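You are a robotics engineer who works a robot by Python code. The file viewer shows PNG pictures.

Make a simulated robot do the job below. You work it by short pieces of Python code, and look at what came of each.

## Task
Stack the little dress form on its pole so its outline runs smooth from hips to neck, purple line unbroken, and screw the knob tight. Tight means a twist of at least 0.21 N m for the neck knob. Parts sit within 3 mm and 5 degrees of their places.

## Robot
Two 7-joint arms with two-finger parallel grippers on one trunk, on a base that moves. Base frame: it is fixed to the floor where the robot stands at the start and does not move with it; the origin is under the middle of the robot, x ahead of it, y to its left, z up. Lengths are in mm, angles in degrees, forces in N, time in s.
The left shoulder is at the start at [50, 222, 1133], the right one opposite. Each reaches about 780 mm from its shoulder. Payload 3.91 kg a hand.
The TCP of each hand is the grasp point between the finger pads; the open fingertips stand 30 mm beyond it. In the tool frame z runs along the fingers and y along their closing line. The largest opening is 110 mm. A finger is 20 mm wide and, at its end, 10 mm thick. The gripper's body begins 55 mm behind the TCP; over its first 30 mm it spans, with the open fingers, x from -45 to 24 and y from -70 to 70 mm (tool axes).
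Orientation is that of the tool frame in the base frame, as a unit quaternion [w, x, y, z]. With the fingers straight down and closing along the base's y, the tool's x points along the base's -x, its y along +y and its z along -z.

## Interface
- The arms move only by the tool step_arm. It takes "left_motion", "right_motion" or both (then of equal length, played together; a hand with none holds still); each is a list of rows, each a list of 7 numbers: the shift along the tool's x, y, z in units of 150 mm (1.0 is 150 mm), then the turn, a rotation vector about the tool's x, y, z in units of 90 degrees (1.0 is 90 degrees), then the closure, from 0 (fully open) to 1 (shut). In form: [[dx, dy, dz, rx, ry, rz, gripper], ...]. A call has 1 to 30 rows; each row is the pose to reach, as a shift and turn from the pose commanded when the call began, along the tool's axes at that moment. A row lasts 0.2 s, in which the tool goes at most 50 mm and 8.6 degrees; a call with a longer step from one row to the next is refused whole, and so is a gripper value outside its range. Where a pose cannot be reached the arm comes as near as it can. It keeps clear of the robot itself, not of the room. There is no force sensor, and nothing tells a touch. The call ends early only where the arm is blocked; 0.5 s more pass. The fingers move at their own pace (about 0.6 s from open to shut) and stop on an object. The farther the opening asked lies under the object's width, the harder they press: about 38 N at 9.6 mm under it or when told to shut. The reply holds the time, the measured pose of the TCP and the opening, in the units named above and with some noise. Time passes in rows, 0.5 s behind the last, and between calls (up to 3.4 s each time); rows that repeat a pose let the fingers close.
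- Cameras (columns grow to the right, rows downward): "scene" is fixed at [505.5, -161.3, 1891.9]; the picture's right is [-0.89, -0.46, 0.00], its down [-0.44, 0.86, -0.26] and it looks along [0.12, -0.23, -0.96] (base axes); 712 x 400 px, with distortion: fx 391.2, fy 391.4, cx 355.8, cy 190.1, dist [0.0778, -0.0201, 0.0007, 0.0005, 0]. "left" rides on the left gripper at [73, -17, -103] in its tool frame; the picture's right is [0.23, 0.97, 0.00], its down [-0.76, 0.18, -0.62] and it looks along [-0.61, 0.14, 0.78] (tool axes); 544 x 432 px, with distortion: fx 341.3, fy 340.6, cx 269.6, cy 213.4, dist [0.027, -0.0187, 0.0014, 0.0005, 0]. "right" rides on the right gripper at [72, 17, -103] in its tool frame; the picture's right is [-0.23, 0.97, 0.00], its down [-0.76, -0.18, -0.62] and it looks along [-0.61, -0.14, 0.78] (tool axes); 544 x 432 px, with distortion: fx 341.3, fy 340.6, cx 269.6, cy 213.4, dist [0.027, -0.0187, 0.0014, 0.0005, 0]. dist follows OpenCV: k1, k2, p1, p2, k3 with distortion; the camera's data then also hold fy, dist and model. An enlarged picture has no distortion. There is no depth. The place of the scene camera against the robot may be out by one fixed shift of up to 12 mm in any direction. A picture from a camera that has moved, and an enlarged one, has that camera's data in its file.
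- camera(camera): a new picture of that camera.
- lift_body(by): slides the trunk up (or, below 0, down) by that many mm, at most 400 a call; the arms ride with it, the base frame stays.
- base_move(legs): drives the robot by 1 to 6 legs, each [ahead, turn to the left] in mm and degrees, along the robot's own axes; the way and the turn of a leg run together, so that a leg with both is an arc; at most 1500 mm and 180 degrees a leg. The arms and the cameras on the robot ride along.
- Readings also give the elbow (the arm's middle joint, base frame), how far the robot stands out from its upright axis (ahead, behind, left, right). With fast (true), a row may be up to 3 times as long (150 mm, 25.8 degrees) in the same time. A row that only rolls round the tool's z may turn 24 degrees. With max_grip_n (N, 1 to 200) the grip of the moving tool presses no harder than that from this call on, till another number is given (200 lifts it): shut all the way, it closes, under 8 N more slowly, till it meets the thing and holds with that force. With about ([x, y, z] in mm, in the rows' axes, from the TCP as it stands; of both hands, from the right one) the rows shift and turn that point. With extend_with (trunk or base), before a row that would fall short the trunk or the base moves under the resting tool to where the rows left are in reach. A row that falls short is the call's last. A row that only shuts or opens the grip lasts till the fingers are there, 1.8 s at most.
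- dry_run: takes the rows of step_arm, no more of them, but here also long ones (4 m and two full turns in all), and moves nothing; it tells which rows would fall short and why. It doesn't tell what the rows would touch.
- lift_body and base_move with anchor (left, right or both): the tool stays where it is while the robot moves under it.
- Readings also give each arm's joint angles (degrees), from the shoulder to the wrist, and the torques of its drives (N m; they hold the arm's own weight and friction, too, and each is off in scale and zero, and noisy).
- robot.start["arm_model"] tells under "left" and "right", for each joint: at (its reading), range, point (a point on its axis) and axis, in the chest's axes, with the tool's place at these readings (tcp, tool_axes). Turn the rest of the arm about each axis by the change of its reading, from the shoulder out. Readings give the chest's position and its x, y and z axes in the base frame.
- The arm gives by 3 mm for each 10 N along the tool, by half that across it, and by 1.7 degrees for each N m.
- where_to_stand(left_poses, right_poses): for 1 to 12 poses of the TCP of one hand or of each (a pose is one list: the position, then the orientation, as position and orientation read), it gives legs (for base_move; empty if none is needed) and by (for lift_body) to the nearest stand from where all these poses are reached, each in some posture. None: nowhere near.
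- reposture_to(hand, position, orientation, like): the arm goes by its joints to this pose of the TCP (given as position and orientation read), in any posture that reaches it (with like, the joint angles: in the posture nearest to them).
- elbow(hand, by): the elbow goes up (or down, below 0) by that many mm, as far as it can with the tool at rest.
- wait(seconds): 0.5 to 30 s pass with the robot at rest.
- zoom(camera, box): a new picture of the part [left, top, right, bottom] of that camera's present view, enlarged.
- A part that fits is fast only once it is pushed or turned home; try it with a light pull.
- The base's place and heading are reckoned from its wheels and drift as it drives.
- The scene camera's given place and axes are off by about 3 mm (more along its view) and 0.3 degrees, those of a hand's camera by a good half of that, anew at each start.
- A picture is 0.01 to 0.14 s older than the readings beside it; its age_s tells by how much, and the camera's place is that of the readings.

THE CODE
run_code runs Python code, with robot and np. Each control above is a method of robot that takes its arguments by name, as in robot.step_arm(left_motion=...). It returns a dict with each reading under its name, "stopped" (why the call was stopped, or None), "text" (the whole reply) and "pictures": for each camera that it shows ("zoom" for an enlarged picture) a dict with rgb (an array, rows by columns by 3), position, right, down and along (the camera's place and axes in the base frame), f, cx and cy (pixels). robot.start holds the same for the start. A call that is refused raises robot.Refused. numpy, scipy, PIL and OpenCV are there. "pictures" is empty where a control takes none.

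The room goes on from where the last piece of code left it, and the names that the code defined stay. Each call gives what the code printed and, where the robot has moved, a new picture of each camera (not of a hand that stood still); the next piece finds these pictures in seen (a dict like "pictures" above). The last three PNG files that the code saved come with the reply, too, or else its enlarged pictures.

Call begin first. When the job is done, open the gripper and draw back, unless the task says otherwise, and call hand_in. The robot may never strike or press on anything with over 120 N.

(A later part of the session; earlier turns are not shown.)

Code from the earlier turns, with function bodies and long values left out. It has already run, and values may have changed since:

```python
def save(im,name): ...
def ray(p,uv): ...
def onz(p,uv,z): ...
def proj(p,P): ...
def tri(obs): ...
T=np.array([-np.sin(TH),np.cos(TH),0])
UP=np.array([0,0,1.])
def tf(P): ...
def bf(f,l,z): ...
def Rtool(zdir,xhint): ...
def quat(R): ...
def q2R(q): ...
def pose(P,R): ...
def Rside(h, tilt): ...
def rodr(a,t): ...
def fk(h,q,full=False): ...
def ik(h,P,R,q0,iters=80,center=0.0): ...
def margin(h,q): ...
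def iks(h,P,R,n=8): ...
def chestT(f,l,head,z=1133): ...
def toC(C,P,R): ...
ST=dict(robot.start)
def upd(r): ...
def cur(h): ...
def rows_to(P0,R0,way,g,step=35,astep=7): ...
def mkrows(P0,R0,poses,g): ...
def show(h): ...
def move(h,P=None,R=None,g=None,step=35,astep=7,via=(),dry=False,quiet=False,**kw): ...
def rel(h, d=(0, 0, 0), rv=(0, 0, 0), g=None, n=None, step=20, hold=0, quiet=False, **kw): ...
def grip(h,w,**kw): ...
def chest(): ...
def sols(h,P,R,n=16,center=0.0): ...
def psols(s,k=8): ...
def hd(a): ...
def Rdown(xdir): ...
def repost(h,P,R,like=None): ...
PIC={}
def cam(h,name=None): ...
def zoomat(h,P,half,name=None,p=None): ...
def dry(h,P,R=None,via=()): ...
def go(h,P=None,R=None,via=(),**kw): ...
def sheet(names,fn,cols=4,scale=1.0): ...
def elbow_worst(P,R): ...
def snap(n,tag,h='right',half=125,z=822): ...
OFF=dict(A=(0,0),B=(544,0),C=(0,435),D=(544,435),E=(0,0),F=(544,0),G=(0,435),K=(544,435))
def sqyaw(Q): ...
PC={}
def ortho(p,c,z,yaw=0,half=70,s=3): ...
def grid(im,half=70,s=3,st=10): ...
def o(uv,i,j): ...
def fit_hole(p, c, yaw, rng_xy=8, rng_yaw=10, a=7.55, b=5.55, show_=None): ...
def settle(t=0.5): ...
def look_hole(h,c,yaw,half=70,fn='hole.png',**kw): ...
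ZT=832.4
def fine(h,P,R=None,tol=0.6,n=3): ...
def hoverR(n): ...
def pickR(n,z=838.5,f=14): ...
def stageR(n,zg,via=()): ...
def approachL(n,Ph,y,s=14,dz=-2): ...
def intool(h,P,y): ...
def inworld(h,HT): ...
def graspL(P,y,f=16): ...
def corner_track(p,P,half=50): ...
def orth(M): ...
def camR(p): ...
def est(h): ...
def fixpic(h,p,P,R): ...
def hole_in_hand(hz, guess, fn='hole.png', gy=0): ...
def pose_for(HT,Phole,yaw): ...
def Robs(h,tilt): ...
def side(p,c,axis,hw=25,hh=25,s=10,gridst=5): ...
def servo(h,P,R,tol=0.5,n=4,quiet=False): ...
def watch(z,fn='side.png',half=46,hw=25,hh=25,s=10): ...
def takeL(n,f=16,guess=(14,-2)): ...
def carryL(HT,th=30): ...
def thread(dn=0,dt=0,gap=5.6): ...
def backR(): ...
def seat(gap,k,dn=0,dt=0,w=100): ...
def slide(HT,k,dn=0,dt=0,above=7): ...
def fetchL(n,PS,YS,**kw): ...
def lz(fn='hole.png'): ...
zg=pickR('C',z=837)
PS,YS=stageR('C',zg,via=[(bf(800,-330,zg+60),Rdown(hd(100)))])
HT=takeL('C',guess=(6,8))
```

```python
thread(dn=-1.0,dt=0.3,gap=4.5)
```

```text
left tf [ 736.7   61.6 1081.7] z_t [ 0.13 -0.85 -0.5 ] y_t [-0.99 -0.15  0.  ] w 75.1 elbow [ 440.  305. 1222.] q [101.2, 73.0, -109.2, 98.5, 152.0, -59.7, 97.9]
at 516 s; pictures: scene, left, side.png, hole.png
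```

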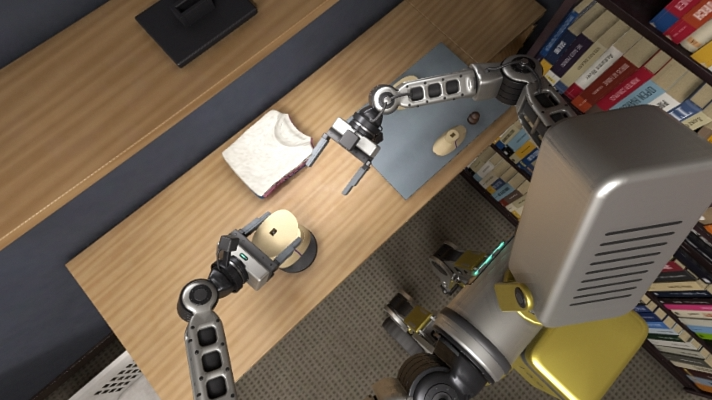

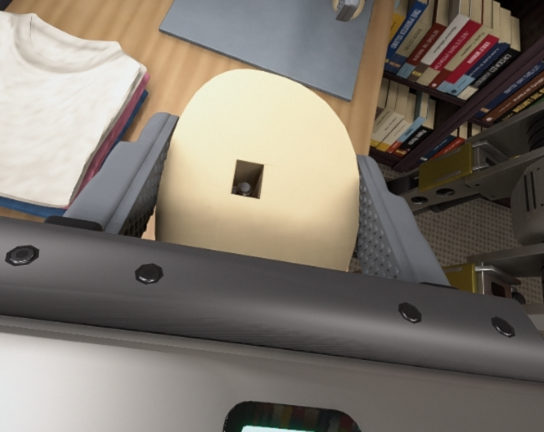

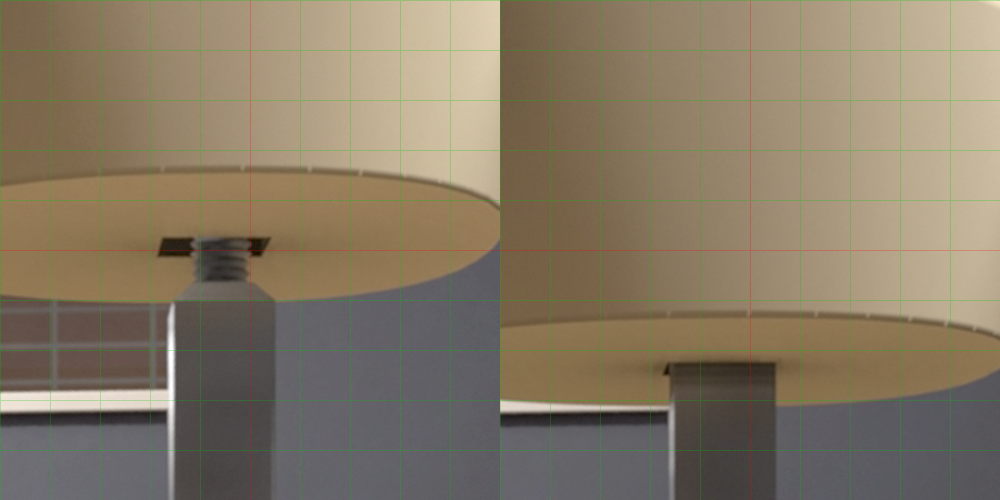

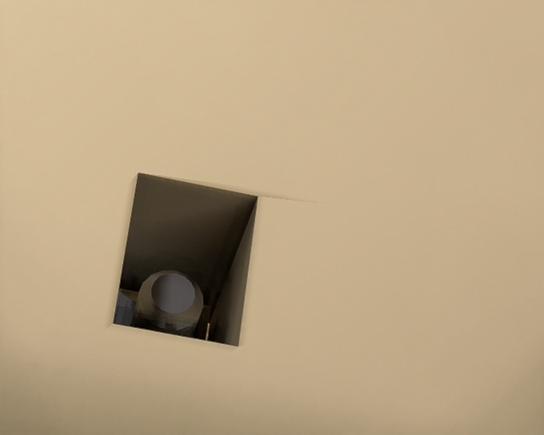

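```python
zs=slide(HT,5,dn=0.5,dt=0.5)
```

```text
seat tcp z 992.8786613990347 now [ 736.67   61.76 1000.59]
at 522 s; pictures: scene, right, left, hole.png, side.png
```

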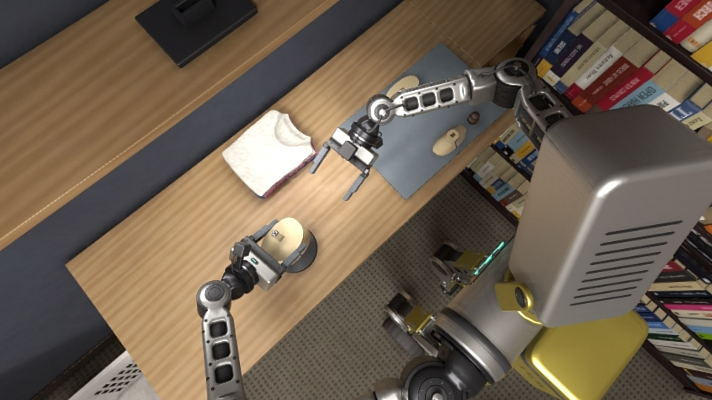

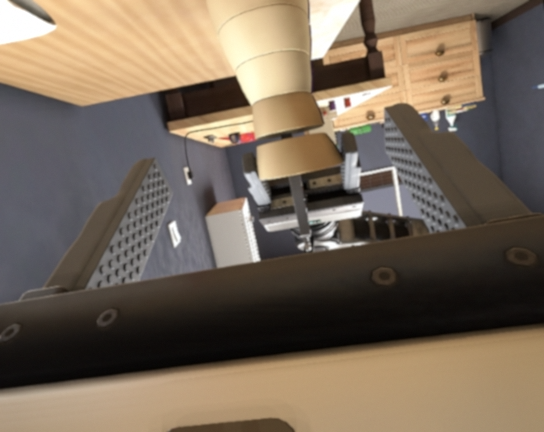

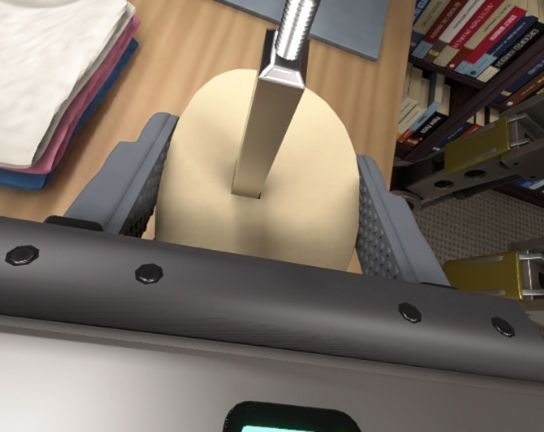

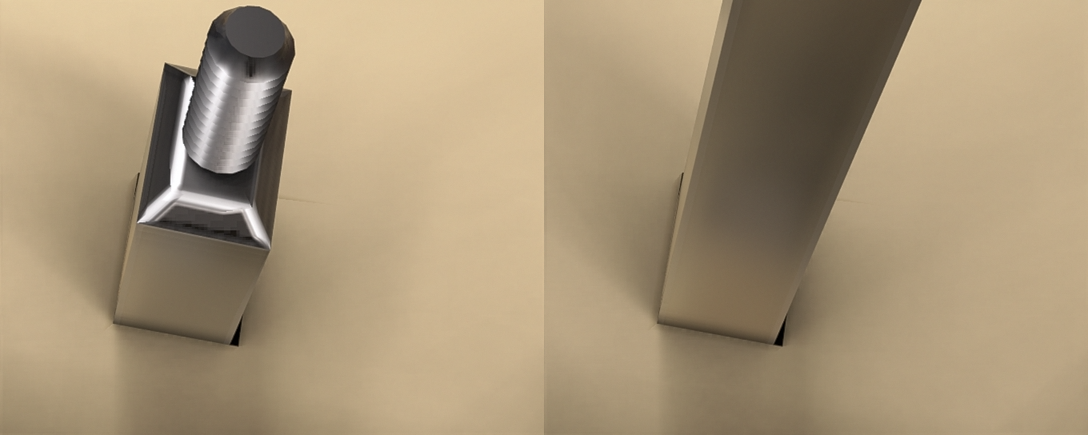

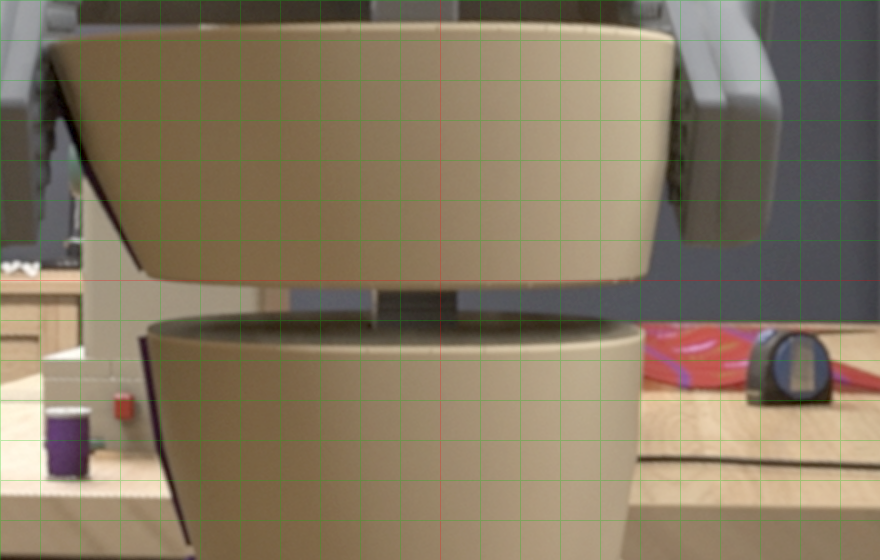

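```python
seat(6.7,5,dn=0.4,dt=0.5,w=100)
backR();hoverR('B');zg=pickR('B',z=837)
```

```text
seated tcp [736.79  61.76 994.9 ]
right tf [ 881.3 -484.9  894.3] z_t [ 0.  0. -1.] y_t [ 1.   -0.04  0.  ] w 96.0 elbow [ 629. -588. 1176.] q [84.0, 41.2, -105.1, 63.8, -85.4, 70.7, -62.0]
hole [ 887.46 -485.36  832.4 ] yaw 0.0
right tf [ 880.1 -487.5  870. ] z_t [-0.   -0.01 -1.  ] y_t [ 1.  0. -0.] w 96.0 elbow [ 631. -581. 1165.] q [81.0, 39.6, -105.2, 60.6, -85.9, 68.5, -65.4]
right tf [ 879.1 -484.9  837.2] z_t [ 0.  0. -1.] y_t [ 1.   -0.01  0.  ] w 96.0 elbow [ 632. -573. 1147.] q [77.1, 37.5, -105.0, 57.0, -86.1, 65.2, -66.0]
right tf [ 877.9 -485.4  838.1] z_t [ 0.  0. -1.] y_t [ 1.   -0.01  0.  ] w 74.9 elbow [ 632. -573. 1147.] q [77.1, 37.6, -105.0, 57.2, -86.2, 65.3, -66.0]
right tf [ 878.  -484.3  894.4] z_t [-0.01 -0.   -1.  ] y_t [ 1.   -0.   -0.01] w 74.9 elbow [ 629. -584. 1182.] q [84.2, 40.7, -106.6, 63.5, -84.5, 70.4, -63.7]
at 548 s; pictures: scene, right, left, side.png, hole.png, s1.png
```

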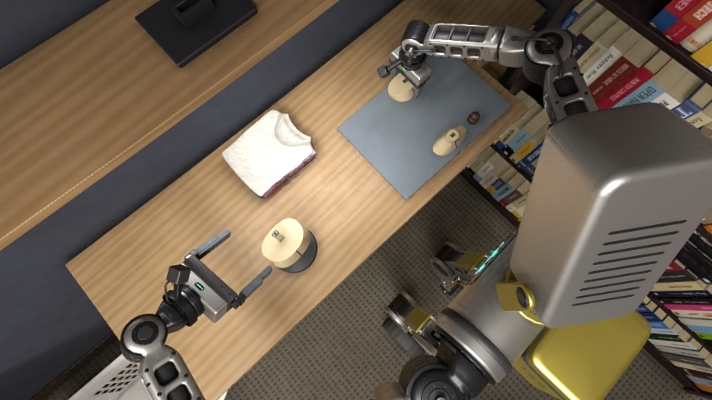

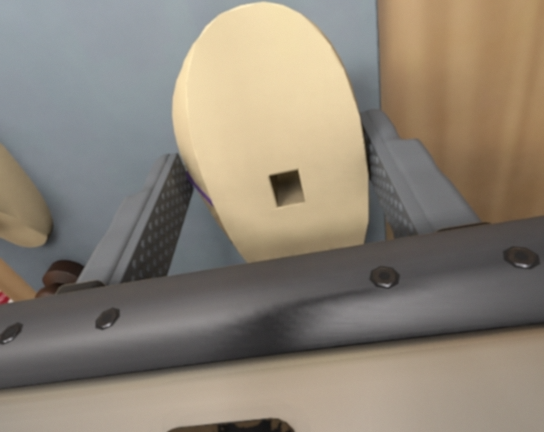

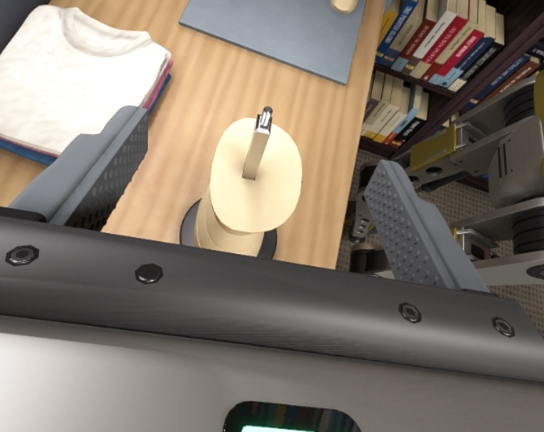

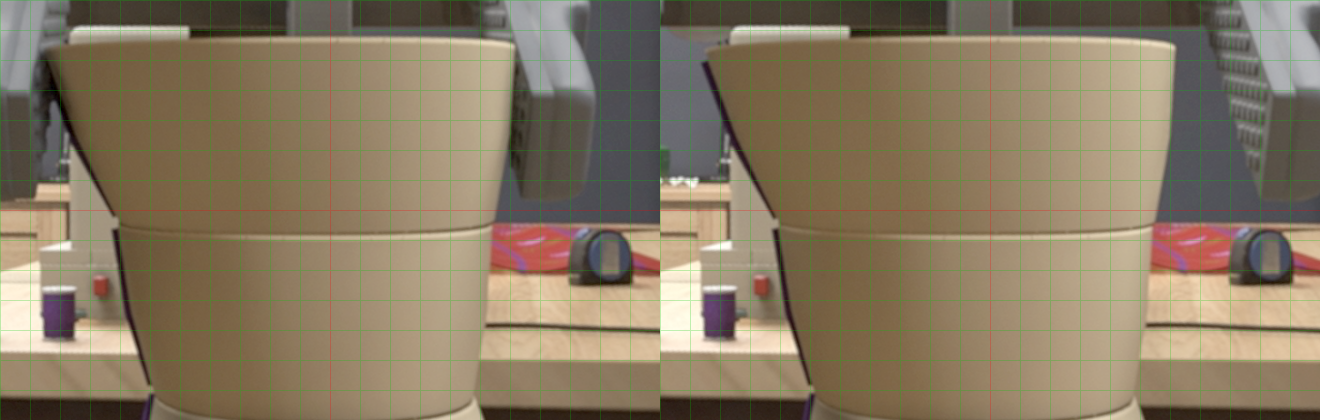

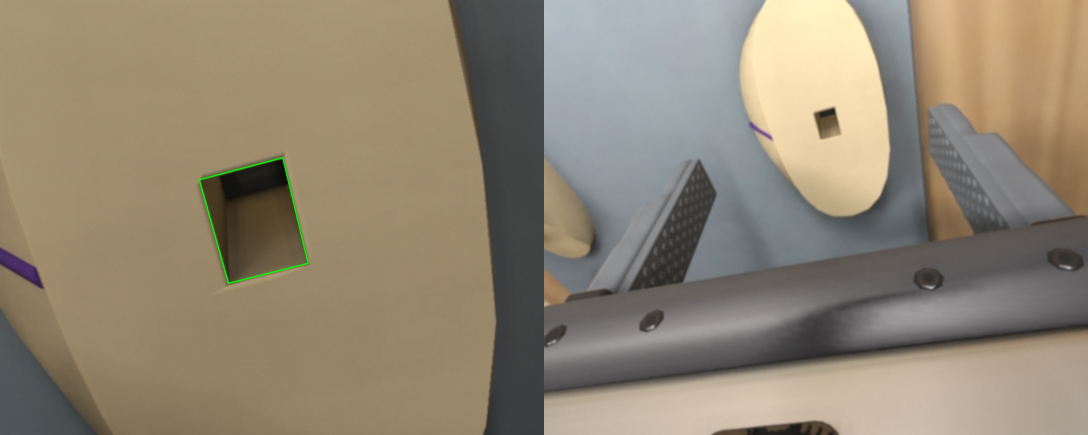

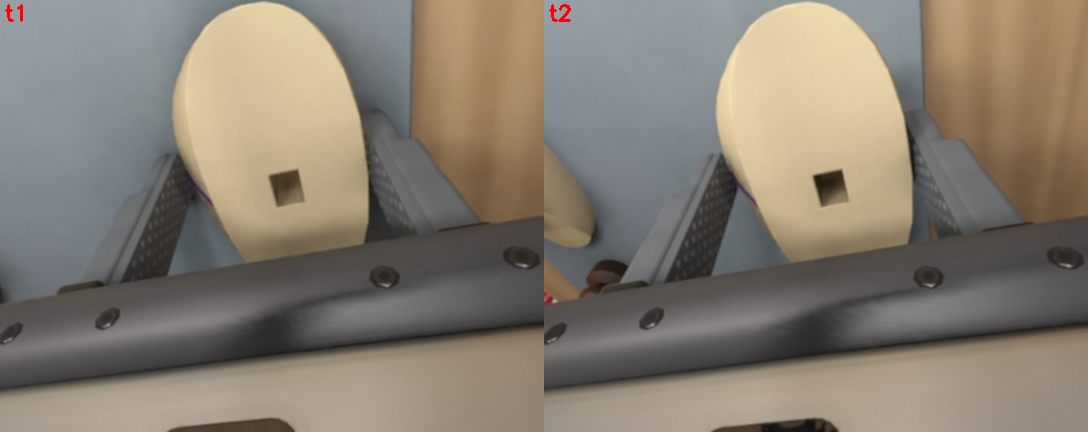

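```python
PS,YS=stageR('B',zg,via=[(bf(800,-330,zg+60),Rdown(hd(100)))])
P,y=fetchL('B',PS,YS,s=16,dz=-2.3)
```

```text
right tf [ 753.7 -181.2  842.3] z_t [ 0.  0. -1.] y_t [0.71 0.7  0.  ] w 74.9 elbow [ 672. -429. 1147.] q [78.0, 9.5, -109.3, 78.2, -98.1, 66.8, -58.7]
right tf [ 754.6 -178.3  834.7] z_t [ 0.  0. -1.] y_t [0.71 0.7  0.  ] w 74.9 elbow [ 668. -426. 1143.] q [76.9, 8.6, -109.6, 76.4, -98.5, 66.1, -59.3]
right tf [ 754.7 -178.   834.7] z_t [-0.01 -0.   -1.  ] y_t [ 0.71  0.7  -0.01] w 96.0 elbow [ 669. -426. 1142.] q [76.9, 8.2, -109.6, 75.8, -98.0, 66.6, -59.7]
right tf [ 756.8 -176.7  894.1] z_t [-0. -0. -1.] y_t [ 0.71  0.7  -0.  ] w 96.0 elbow [ 675. -438. 1176.] q [83.2, 10.8, -106.2, 82.4, -94.5, 72.0, -57.8]
hole [ 759.85 -172.15  828.5 ] yaw 45.7
hole [ 764.33 -173.27  828.  ] yaw 45.3
left tf [ 739.9 -157.4  863.2] z_t [ 0.61 -0.61 -0.5 ] y_t [-0.7  -0.71 -0.  ] w 99.8 elbow [ 605.  168. 1154.] q [80.0, 28.6, -133.4, 107.7, 148.8, 38.1, 119.3]
left tf [ 748.9 -165.6  825.7] z_t [ 0.62 -0.61 -0.5 ] y_t [-0.7  -0.71 -0.  ] w 99.8 elbow [ 603.  154. 1121.] q [73.1, 26.3, -130.2, 99.6, 145.0, 35.9, 120.3]
hole [ 762.35 -174.06  828.  ] yaw 45.2
at 572 s; pictures: scene, right, left, hole.png
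```

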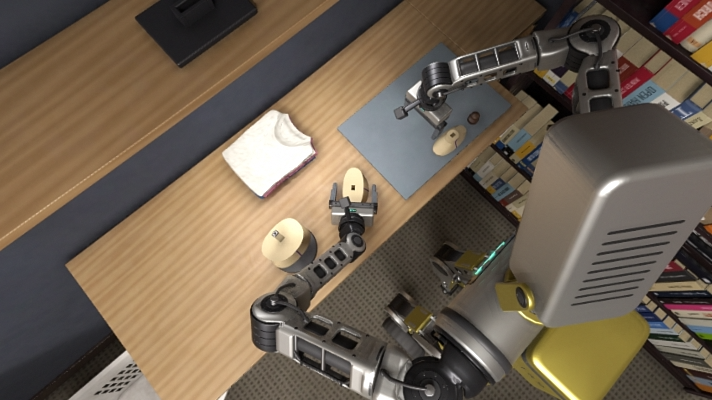

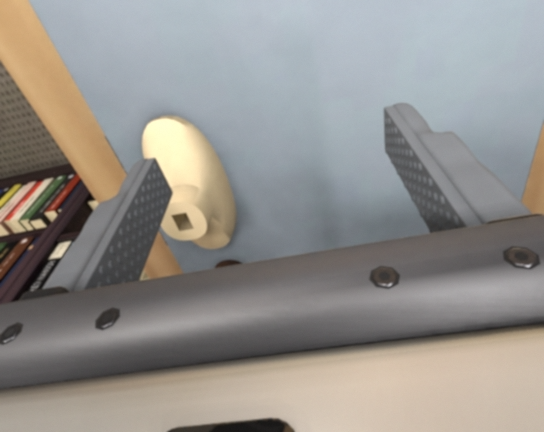

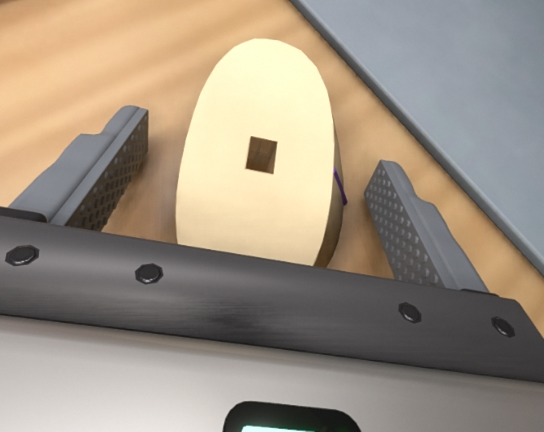

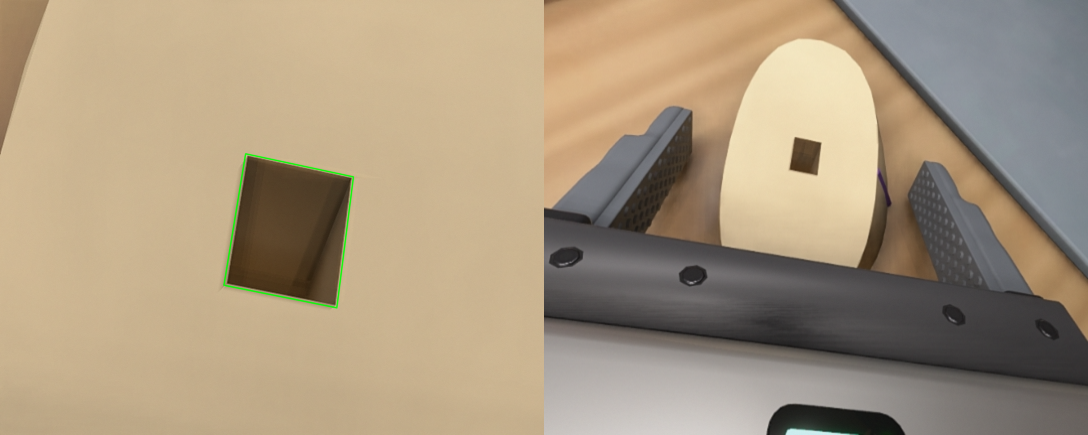

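```python
HT=takeL('B',guess=(16,7))
```

```text
left tf [ 748.2 -165.9  824.6] z_t [ 0.62 -0.61 -0.5 ] y_t [-0.7  -0.71 -0.  ] w 73.1 elbow [ 603.  154. 1121.] q [73.2, 26.4, -130.2, 99.8, 145.2, 35.9, 120.1]
hole: ahead 15.19 left 8.56 up 2.57 yaw 0.97
hole: ahead 15.19 left 8.56 up 2.57 yaw 0.98
at 576 s; pictures: scene, left, h1.png, h2.png
```

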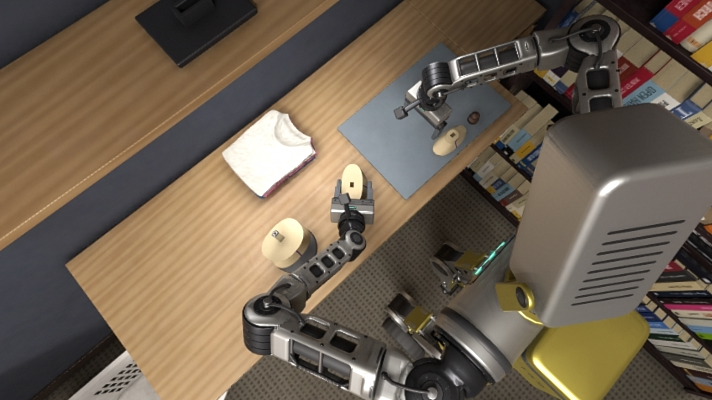

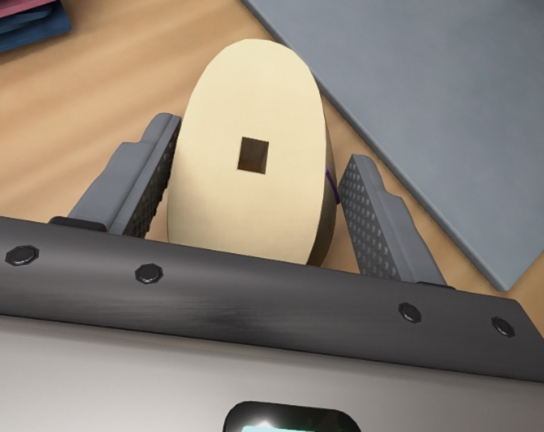

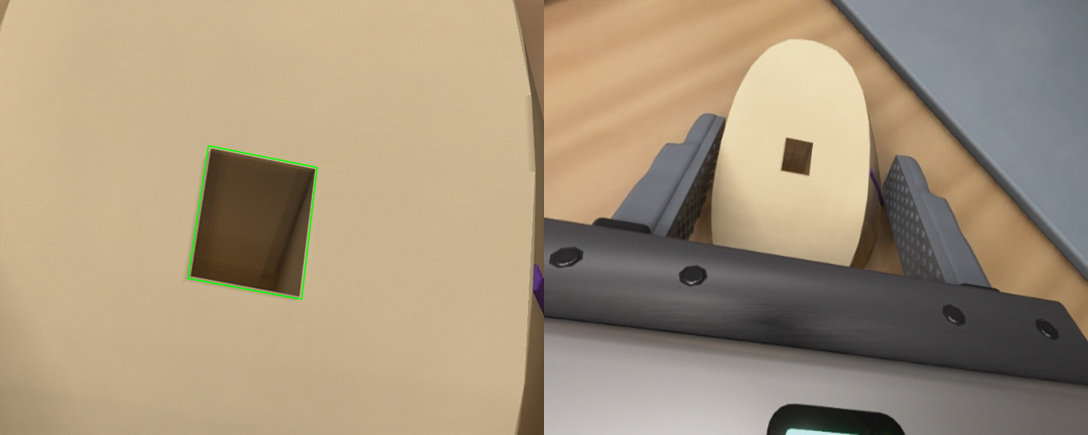

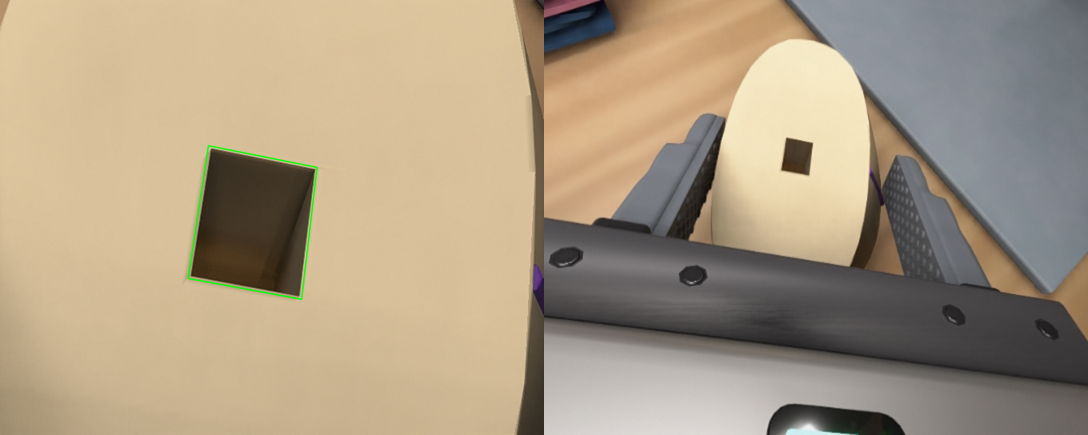

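```python
carryL(HT,th=28)
```

```text
OFF by 3.2 0.1
servo left-over [-1.21 -0.37 -0.33] [-0.15 -0.15  0.03]
at 590 s; pictures: scene, right, left, side.png
```

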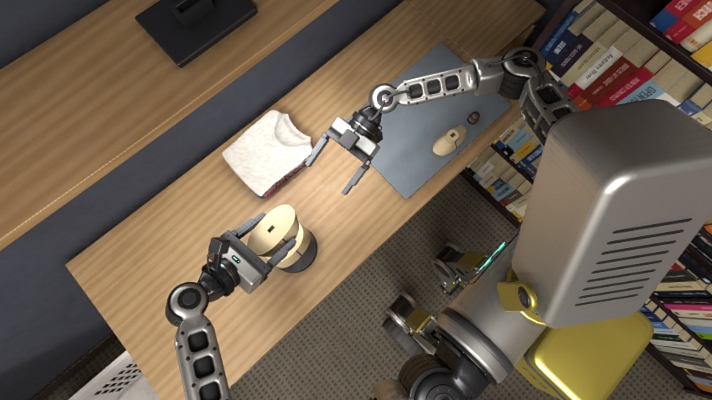

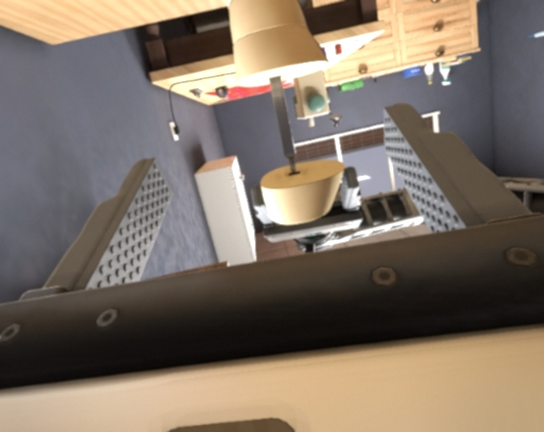

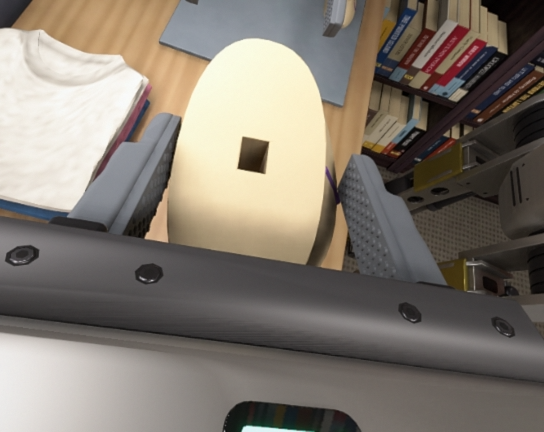

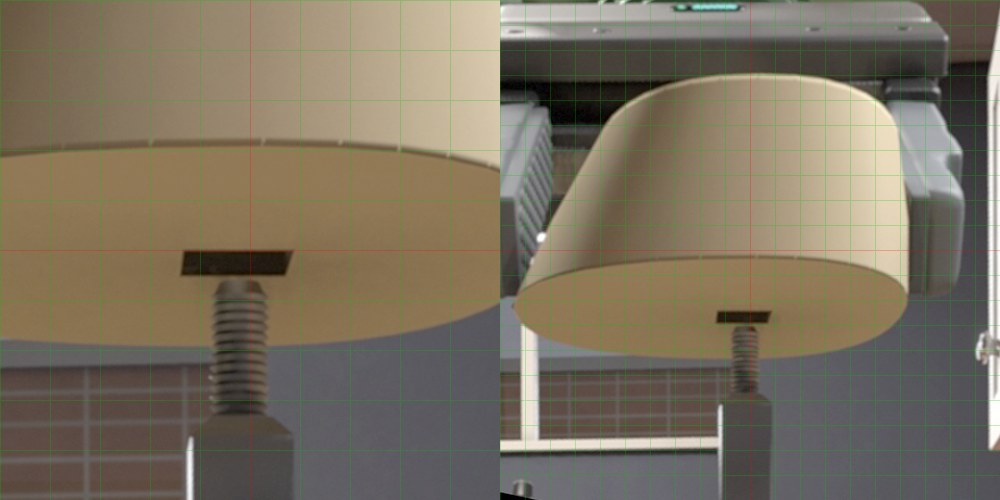

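```python
thread(dn=0.3,dt=0.5,gap=2)
```

```text
left tf [ 737.4   72.  1084.5] z_t [ 0.12 -0.86 -0.5 ] y_t [-0.99 -0.14 -0.  ] w 73.0 elbow [ 442.  306. 1228.] q [97.6, 73.3, -106.9, 96.1, 152.5, -61.9, 94.8]
at 593 s; pictures: scene, left, side.png, hole.png
```

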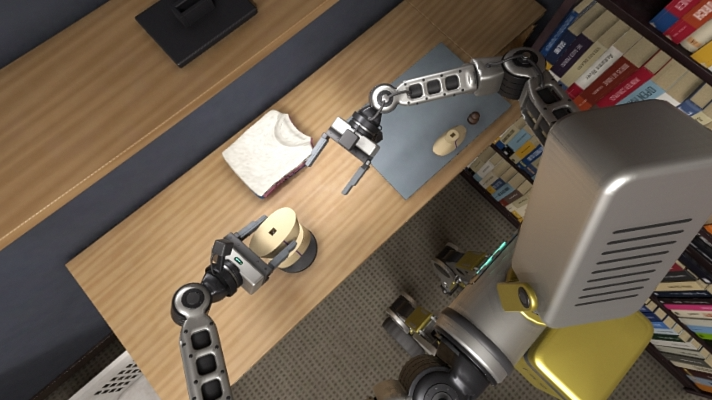

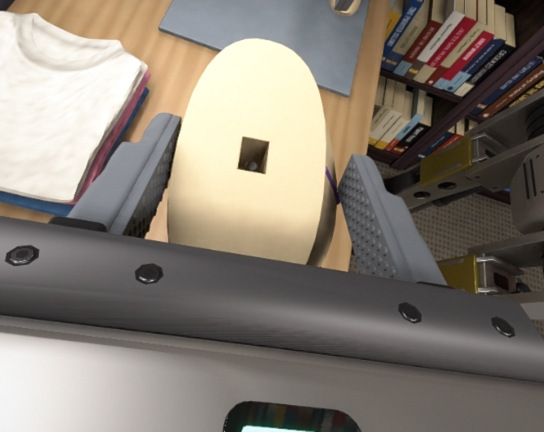

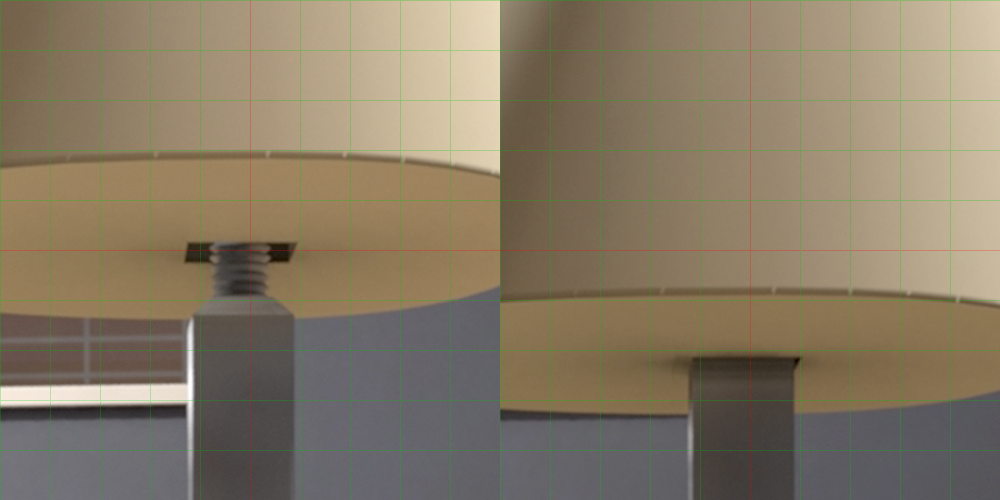

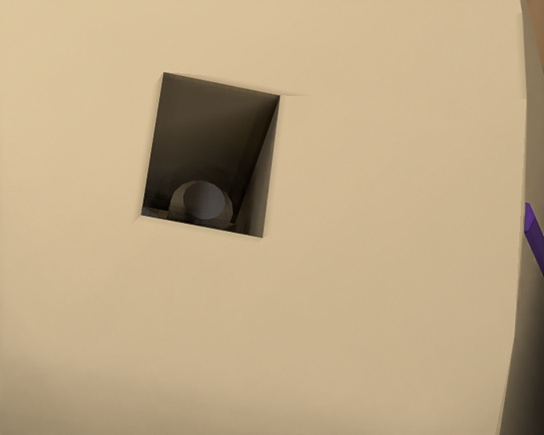

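```python
zs=slide(HT,6,dn=-0.2,dt=0.3)
```

```text
seat tcp z 1019.8320297990957 now [ 738.5    72.4  1025.39]
at 598 s; pictures: scene, right, left, hole.png, side.png
```

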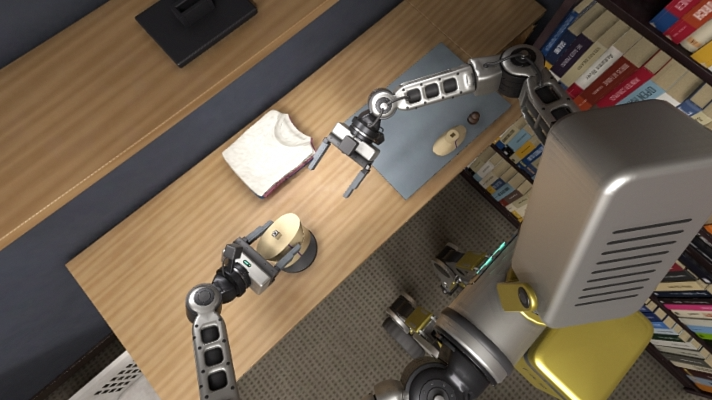

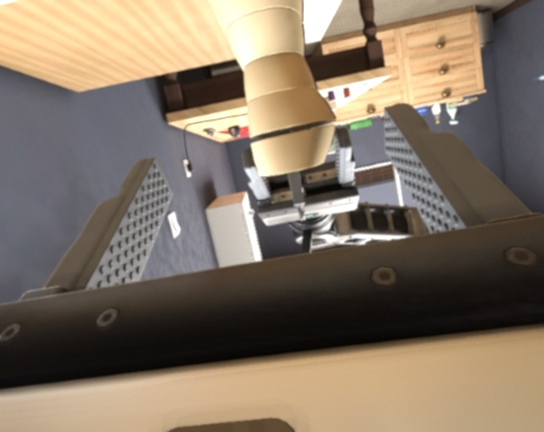

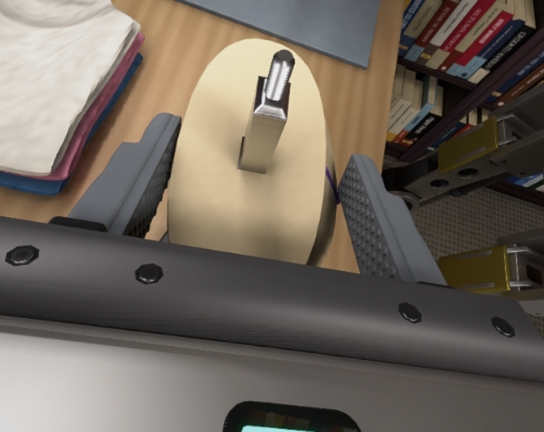

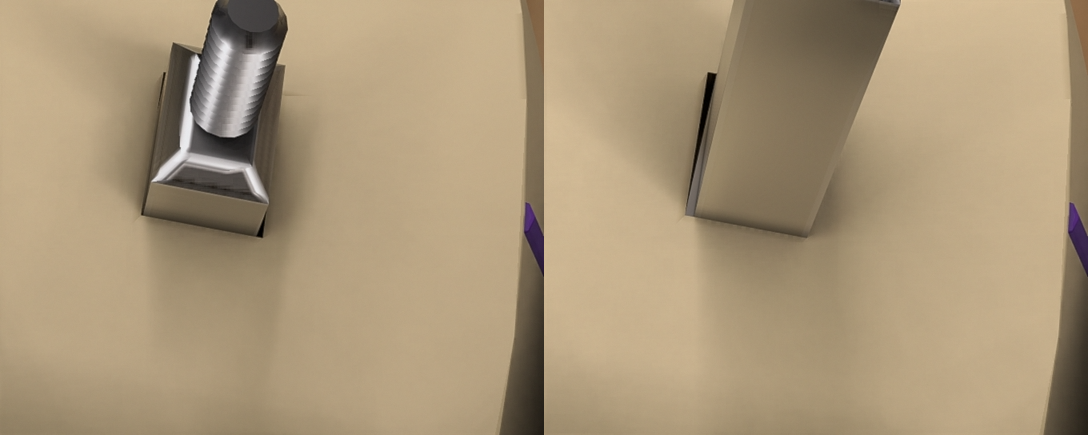

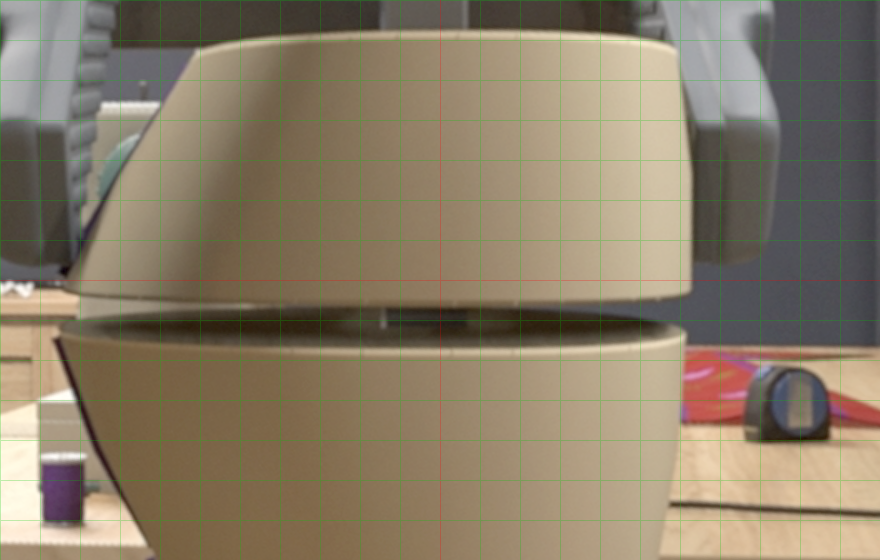

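```python
seat(5.0,6,dn=-0.7,dt=0.4,w=100)
backR()
G=PC['G']['P'];print('G top',tf(G))
for a,b in [((257,718),(184,645)),((262,750),(165,677))]:
    X_,res=tri([(PIC['G1'],np.array(a)-OFF['G']),(PIC['G2'],np.array(b)-OFF['G'])]);print(tf(X_)-tf(G),res)
Kb,res=tri([(PIC['K1'],np.array((853,726))-OFF['K']),(PIC['K2'],np.array((641,726))-OFF['K'])]);print('knob ball',tf(Kb),res)
print('base centre',tf(onz(PIC['K1'],np.array((851,693))-OFF['K'],809)),tf(onz(PIC['K2'],np.array((699,667))-OFF['K'],809)))
print('ball dia',np.linalg.norm(onz(PIC['K1'],np.array((812,726))-OFF['K'],Kb[2])-onz(PIC['K1'],np.array((895,726))-OFF['K'],Kb[2])))
print('base dia',np.linalg.norm(onz(PIC['K1'],np.array((803,698))-OFF['K'],811)-onz(PIC['K1'],np.array((900,698))-OFF['K'],811)))
print(ST['chest position'],ST['trunk travel left (down, up)'])
```

```text
seated tcp [ 736.21   72.02 1021.38]
G top [ 683.91 -487.27  843.82]
[-18.32  -0.41 -19.87] [1.57, 1.57]
[-17.12  -1.54  -0.94] [1.22, 1.22]
knob ball [ 684.36 -585.48  832.73] [2.67, 2.67]
base centre [ 686.27 -583.23  809.  ] [ 684.33 -590.83  809.  ]
ball dia 25.974576351812928
base dia 32.64115786851348
[223.3, -302.8, 1222.4] [-465.0, 18.0]
at 610 s; pictures: scene, right, left, side.png
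```

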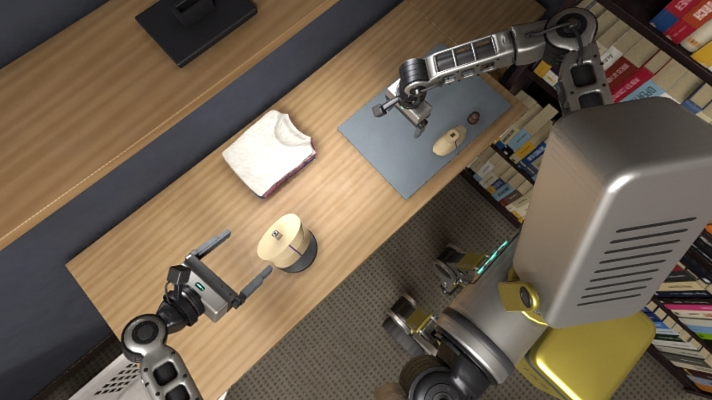

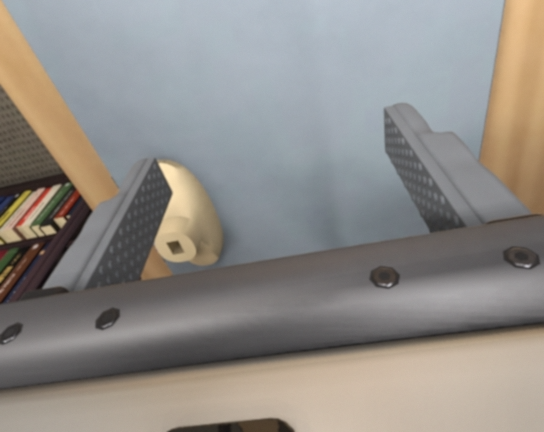

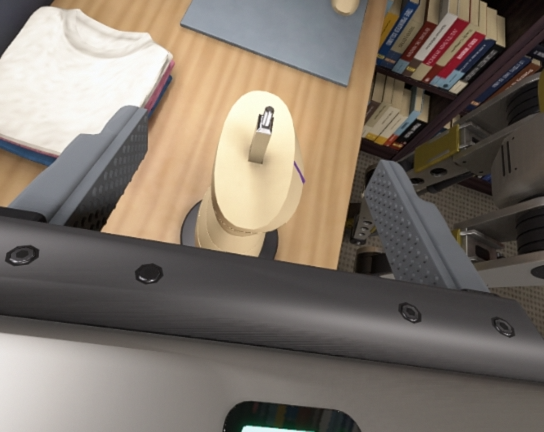

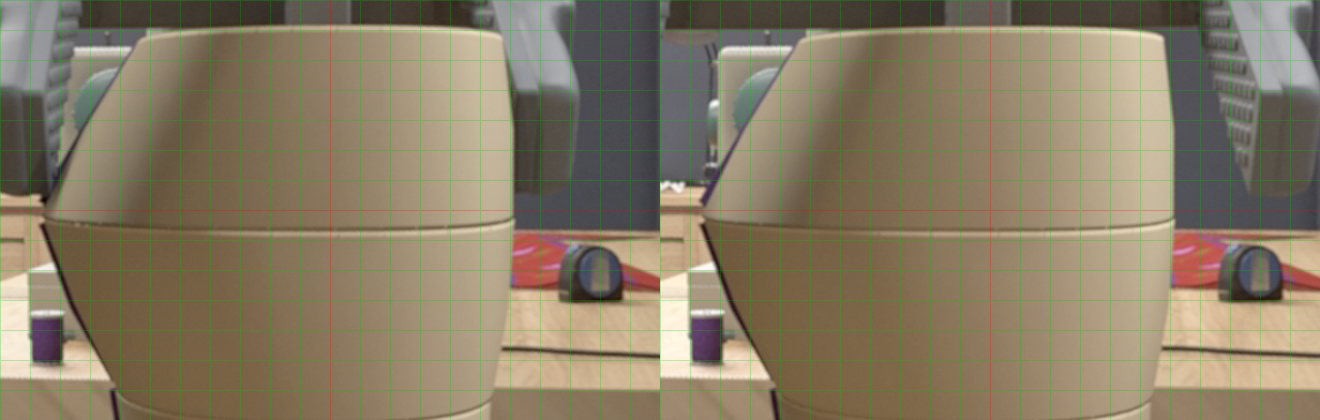

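```python
go('right',bf(720,-420,905),Rdown(T))
r=upd(robot.elbow(hand='right',by=-190));show('right');print(ST['stands out'])
go('right',G*[1,1,0]+UP*900,Rdown(hd(88)),g=0.5);print(ST['stands out'])
PC['G']['P'],PC['G']['yaw']=look_hole('right',G,PC['G']['yaw'])
```

```text
right tf [ 720.3 -420.9  906.5] z_t [ 0. -0. -1.] y_t [ 1. -0.  0.] w 96.0 elbow [ 581. -642. 1223.] q [91.9, 54.9, -117.8, 112.0, -99.6, 65.5, -27.2]
right tf [ 720.3 -420.8  906.1] z_t [ 0.  0. -1.] y_t [ 1. -0.  0.] w 96.0 elbow [ 515. -614. 1037.] q [28.9, 44.8, -37.2, 111.9, -126.1, 104.1, -43.2]
[504.0, 293.0, 562.0, 498.0]
right tf [ 684.2 -486.8  901. ] z_t [ 0.  0. -1.] y_t [ 1.   -0.03  0.  ] w 80.6 elbow [ 463. -669. 1085.] q [18.0, 61.0, -31.8, 118.0, -119.5, 93.3, -45.1]
[504.0, 293.0, 562.0, 551.0]
hole [ 683.37 -486.64  843.82] yaw 0.4
at 615 s; pictures: scene, right, hole.png
```

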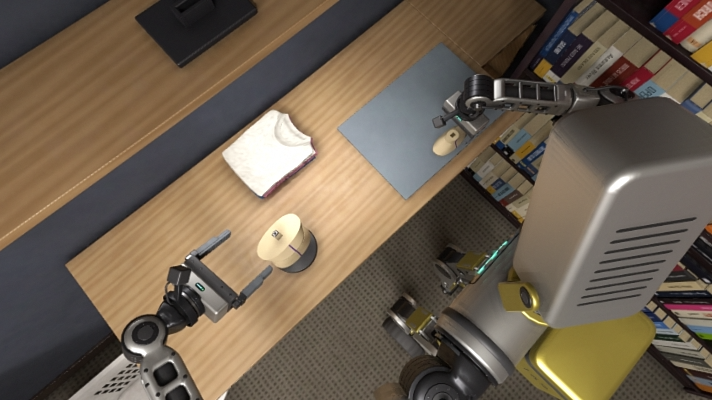

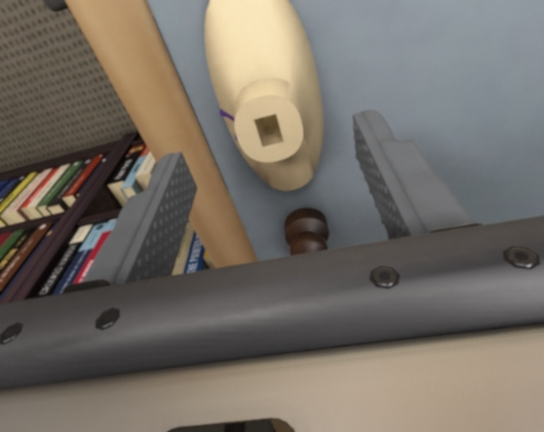

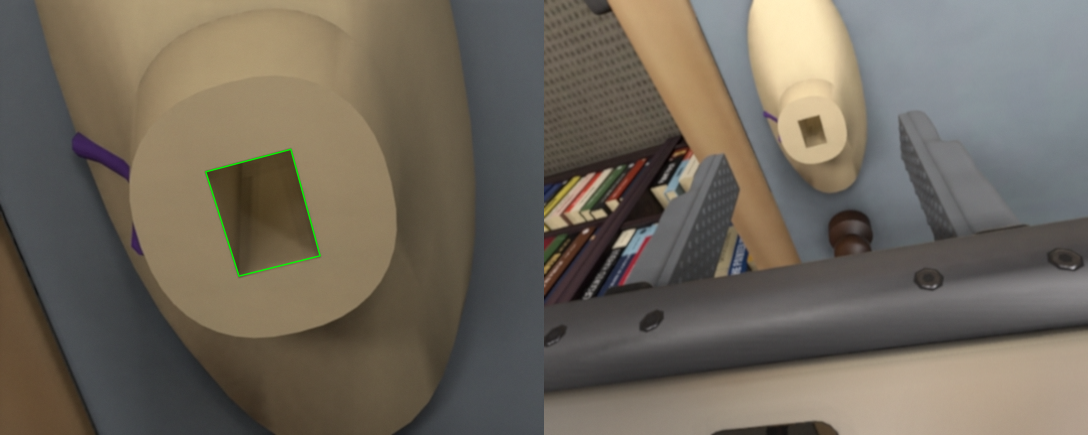

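```python
zg=pickR('G',z=859.5);print(ST['stands out'])
```

```text
right tf [ 684.6 -488.1  891.3] z_t [ 0.01 -0.   -1.  ] y_t [1.   0.01 0.01] w 55.0 elbow [ 460. -673. 1082.] q [17.7, 60.9, -32.9, 117.1, -120.4, 91.9, -47.5]
right tf [ 683.3 -485.2  858.9] z_t [-0.  0. -1.] y_t [ 1.  0. -0.] w 55.0 elbow [ 459. -666. 1069.] q [15.8, 58.7, -35.2, 113.3, -123.7, 88.0, -48.5]
right tf [ 683.3 -485.2  858.8] z_t [-0.  0. -1.] y_t [ 1.  0. -0.] w 37.2 elbow [ 459. -666. 1069.] q [15.8, 58.8, -35.2, 113.3, -123.7, 88.0, -48.5]
right tf [ 682.7 -487.   918.9] z_t [-0.  0. -1.] y_t [ 1.  0. -0.] w 37.2 elbow [ 467. -675. 1090.] q [20.5, 62.2, -31.6, 119.3, -116.5, 95.3, -45.8]
[504.0, 293.0, 562.0, 554.0]
at 629 s; pictures: scene, right, s1.png
```

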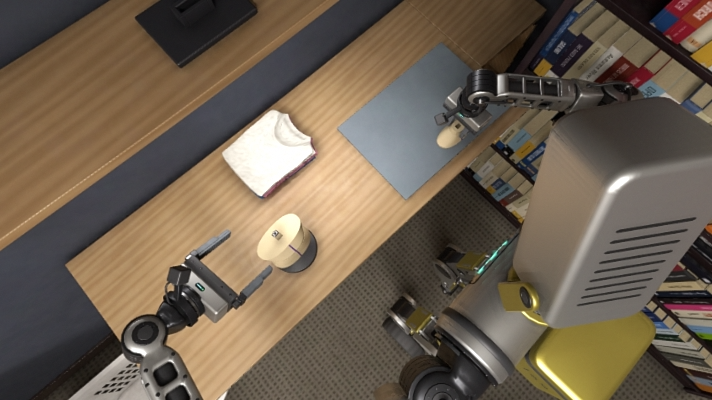

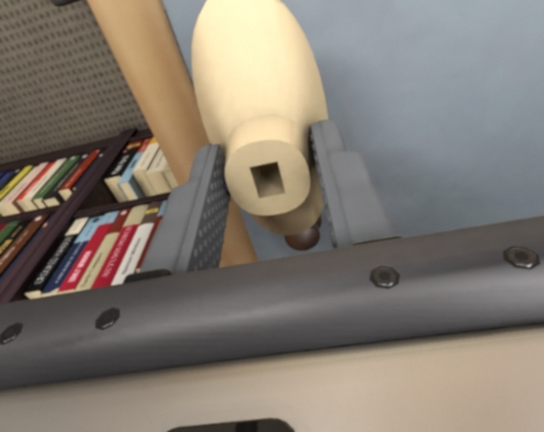

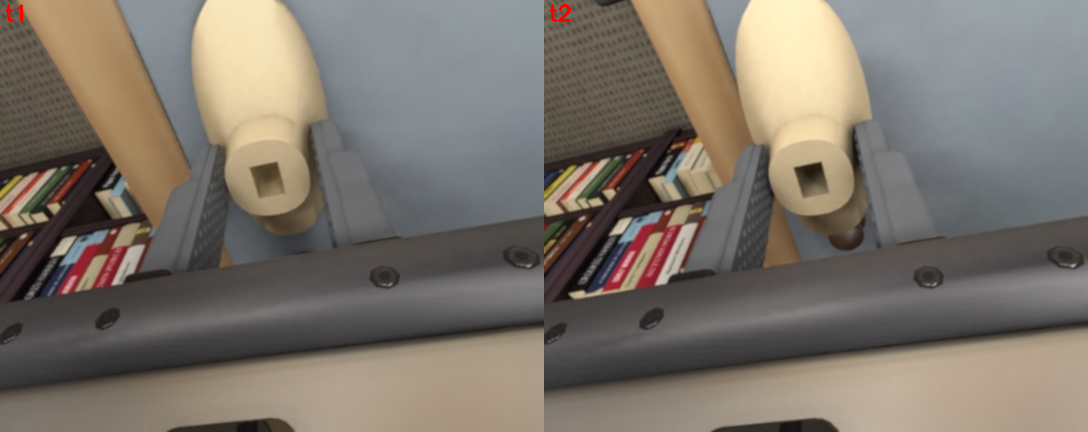

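```python
ZT_old=ZT;ZT=843.8;ZS=839.4
PS,YS=stageR('G',zg,via=[(bf(740,-380,zg+60),Rdown(hd(100)))])
P,y=fetchL('G',PS,YS,s=12,dz=6.5)
```

```text
OFF by 3.5 0.3
right tf [ 758.  -176.8  862.8] z_t [-0. -0. -1.] y_t [ 0.71  0.71 -0.  ] w 37.2 elbow [ 630. -435. 1059.] q [54.7, 9.0, -72.9, 77.6, -126.1, 91.8, -68.6]
right tf [ 761.2 -174.1  852.5] z_t [ 0.  0. -1.] y_t [0.71 0.71 0.  ] w 37.2 elbow [ 626. -430. 1055.] q [54.3, 8.5, -73.4, 75.9, -126.7, 90.0, -69.3]
right tf [ 761.3 -174.2  852.5] z_t [ 0.  0. -1.] y_t [0.71 0.71 0.  ] w 53.4 elbow [ 626. -430. 1055.] q [54.3, 8.5, -73.4, 75.9, -126.7, 90.0, -69.3]
right tf [ 759.6 -175.9  914.1] z_t [ 0.  0. -1.] y_t [0.71 0.71 0.  ] w 53.4 elbow [ 640. -435. 1072.] q [58.3, 9.7, -69.5, 82.8, -123.3, 98.3, -66.6]
hole [ 758.62 -174.71  839.9 ] yaw 45.3
hole [ 764.   -174.78  839.4 ] yaw 45.3
left tf [ 749.2 -156.   885.2] z_t [ 0.62 -0.61 -0.49] y_t [-0.7  -0.71  0.  ] w 57.5 elbow [ 609.  168. 1176.] q [83.6, 28.6, -134.7, 108.6, 149.2, 37.2, 121.6]
left tf [ 755.6 -164.6  845.8] z_t [ 0.62 -0.61 -0.5 ] y_t [-0.7  -0.71  0.  ] w 57.5 elbow [ 604.  156. 1138.] q [74.1, 26.5, -130.0, 99.4, 145.4, 35.0, 121.0]
hole [ 764.46 -175.18  839.4 ] yaw 45.4
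at 656 s; pictures: scene, right, left, hole.png
```

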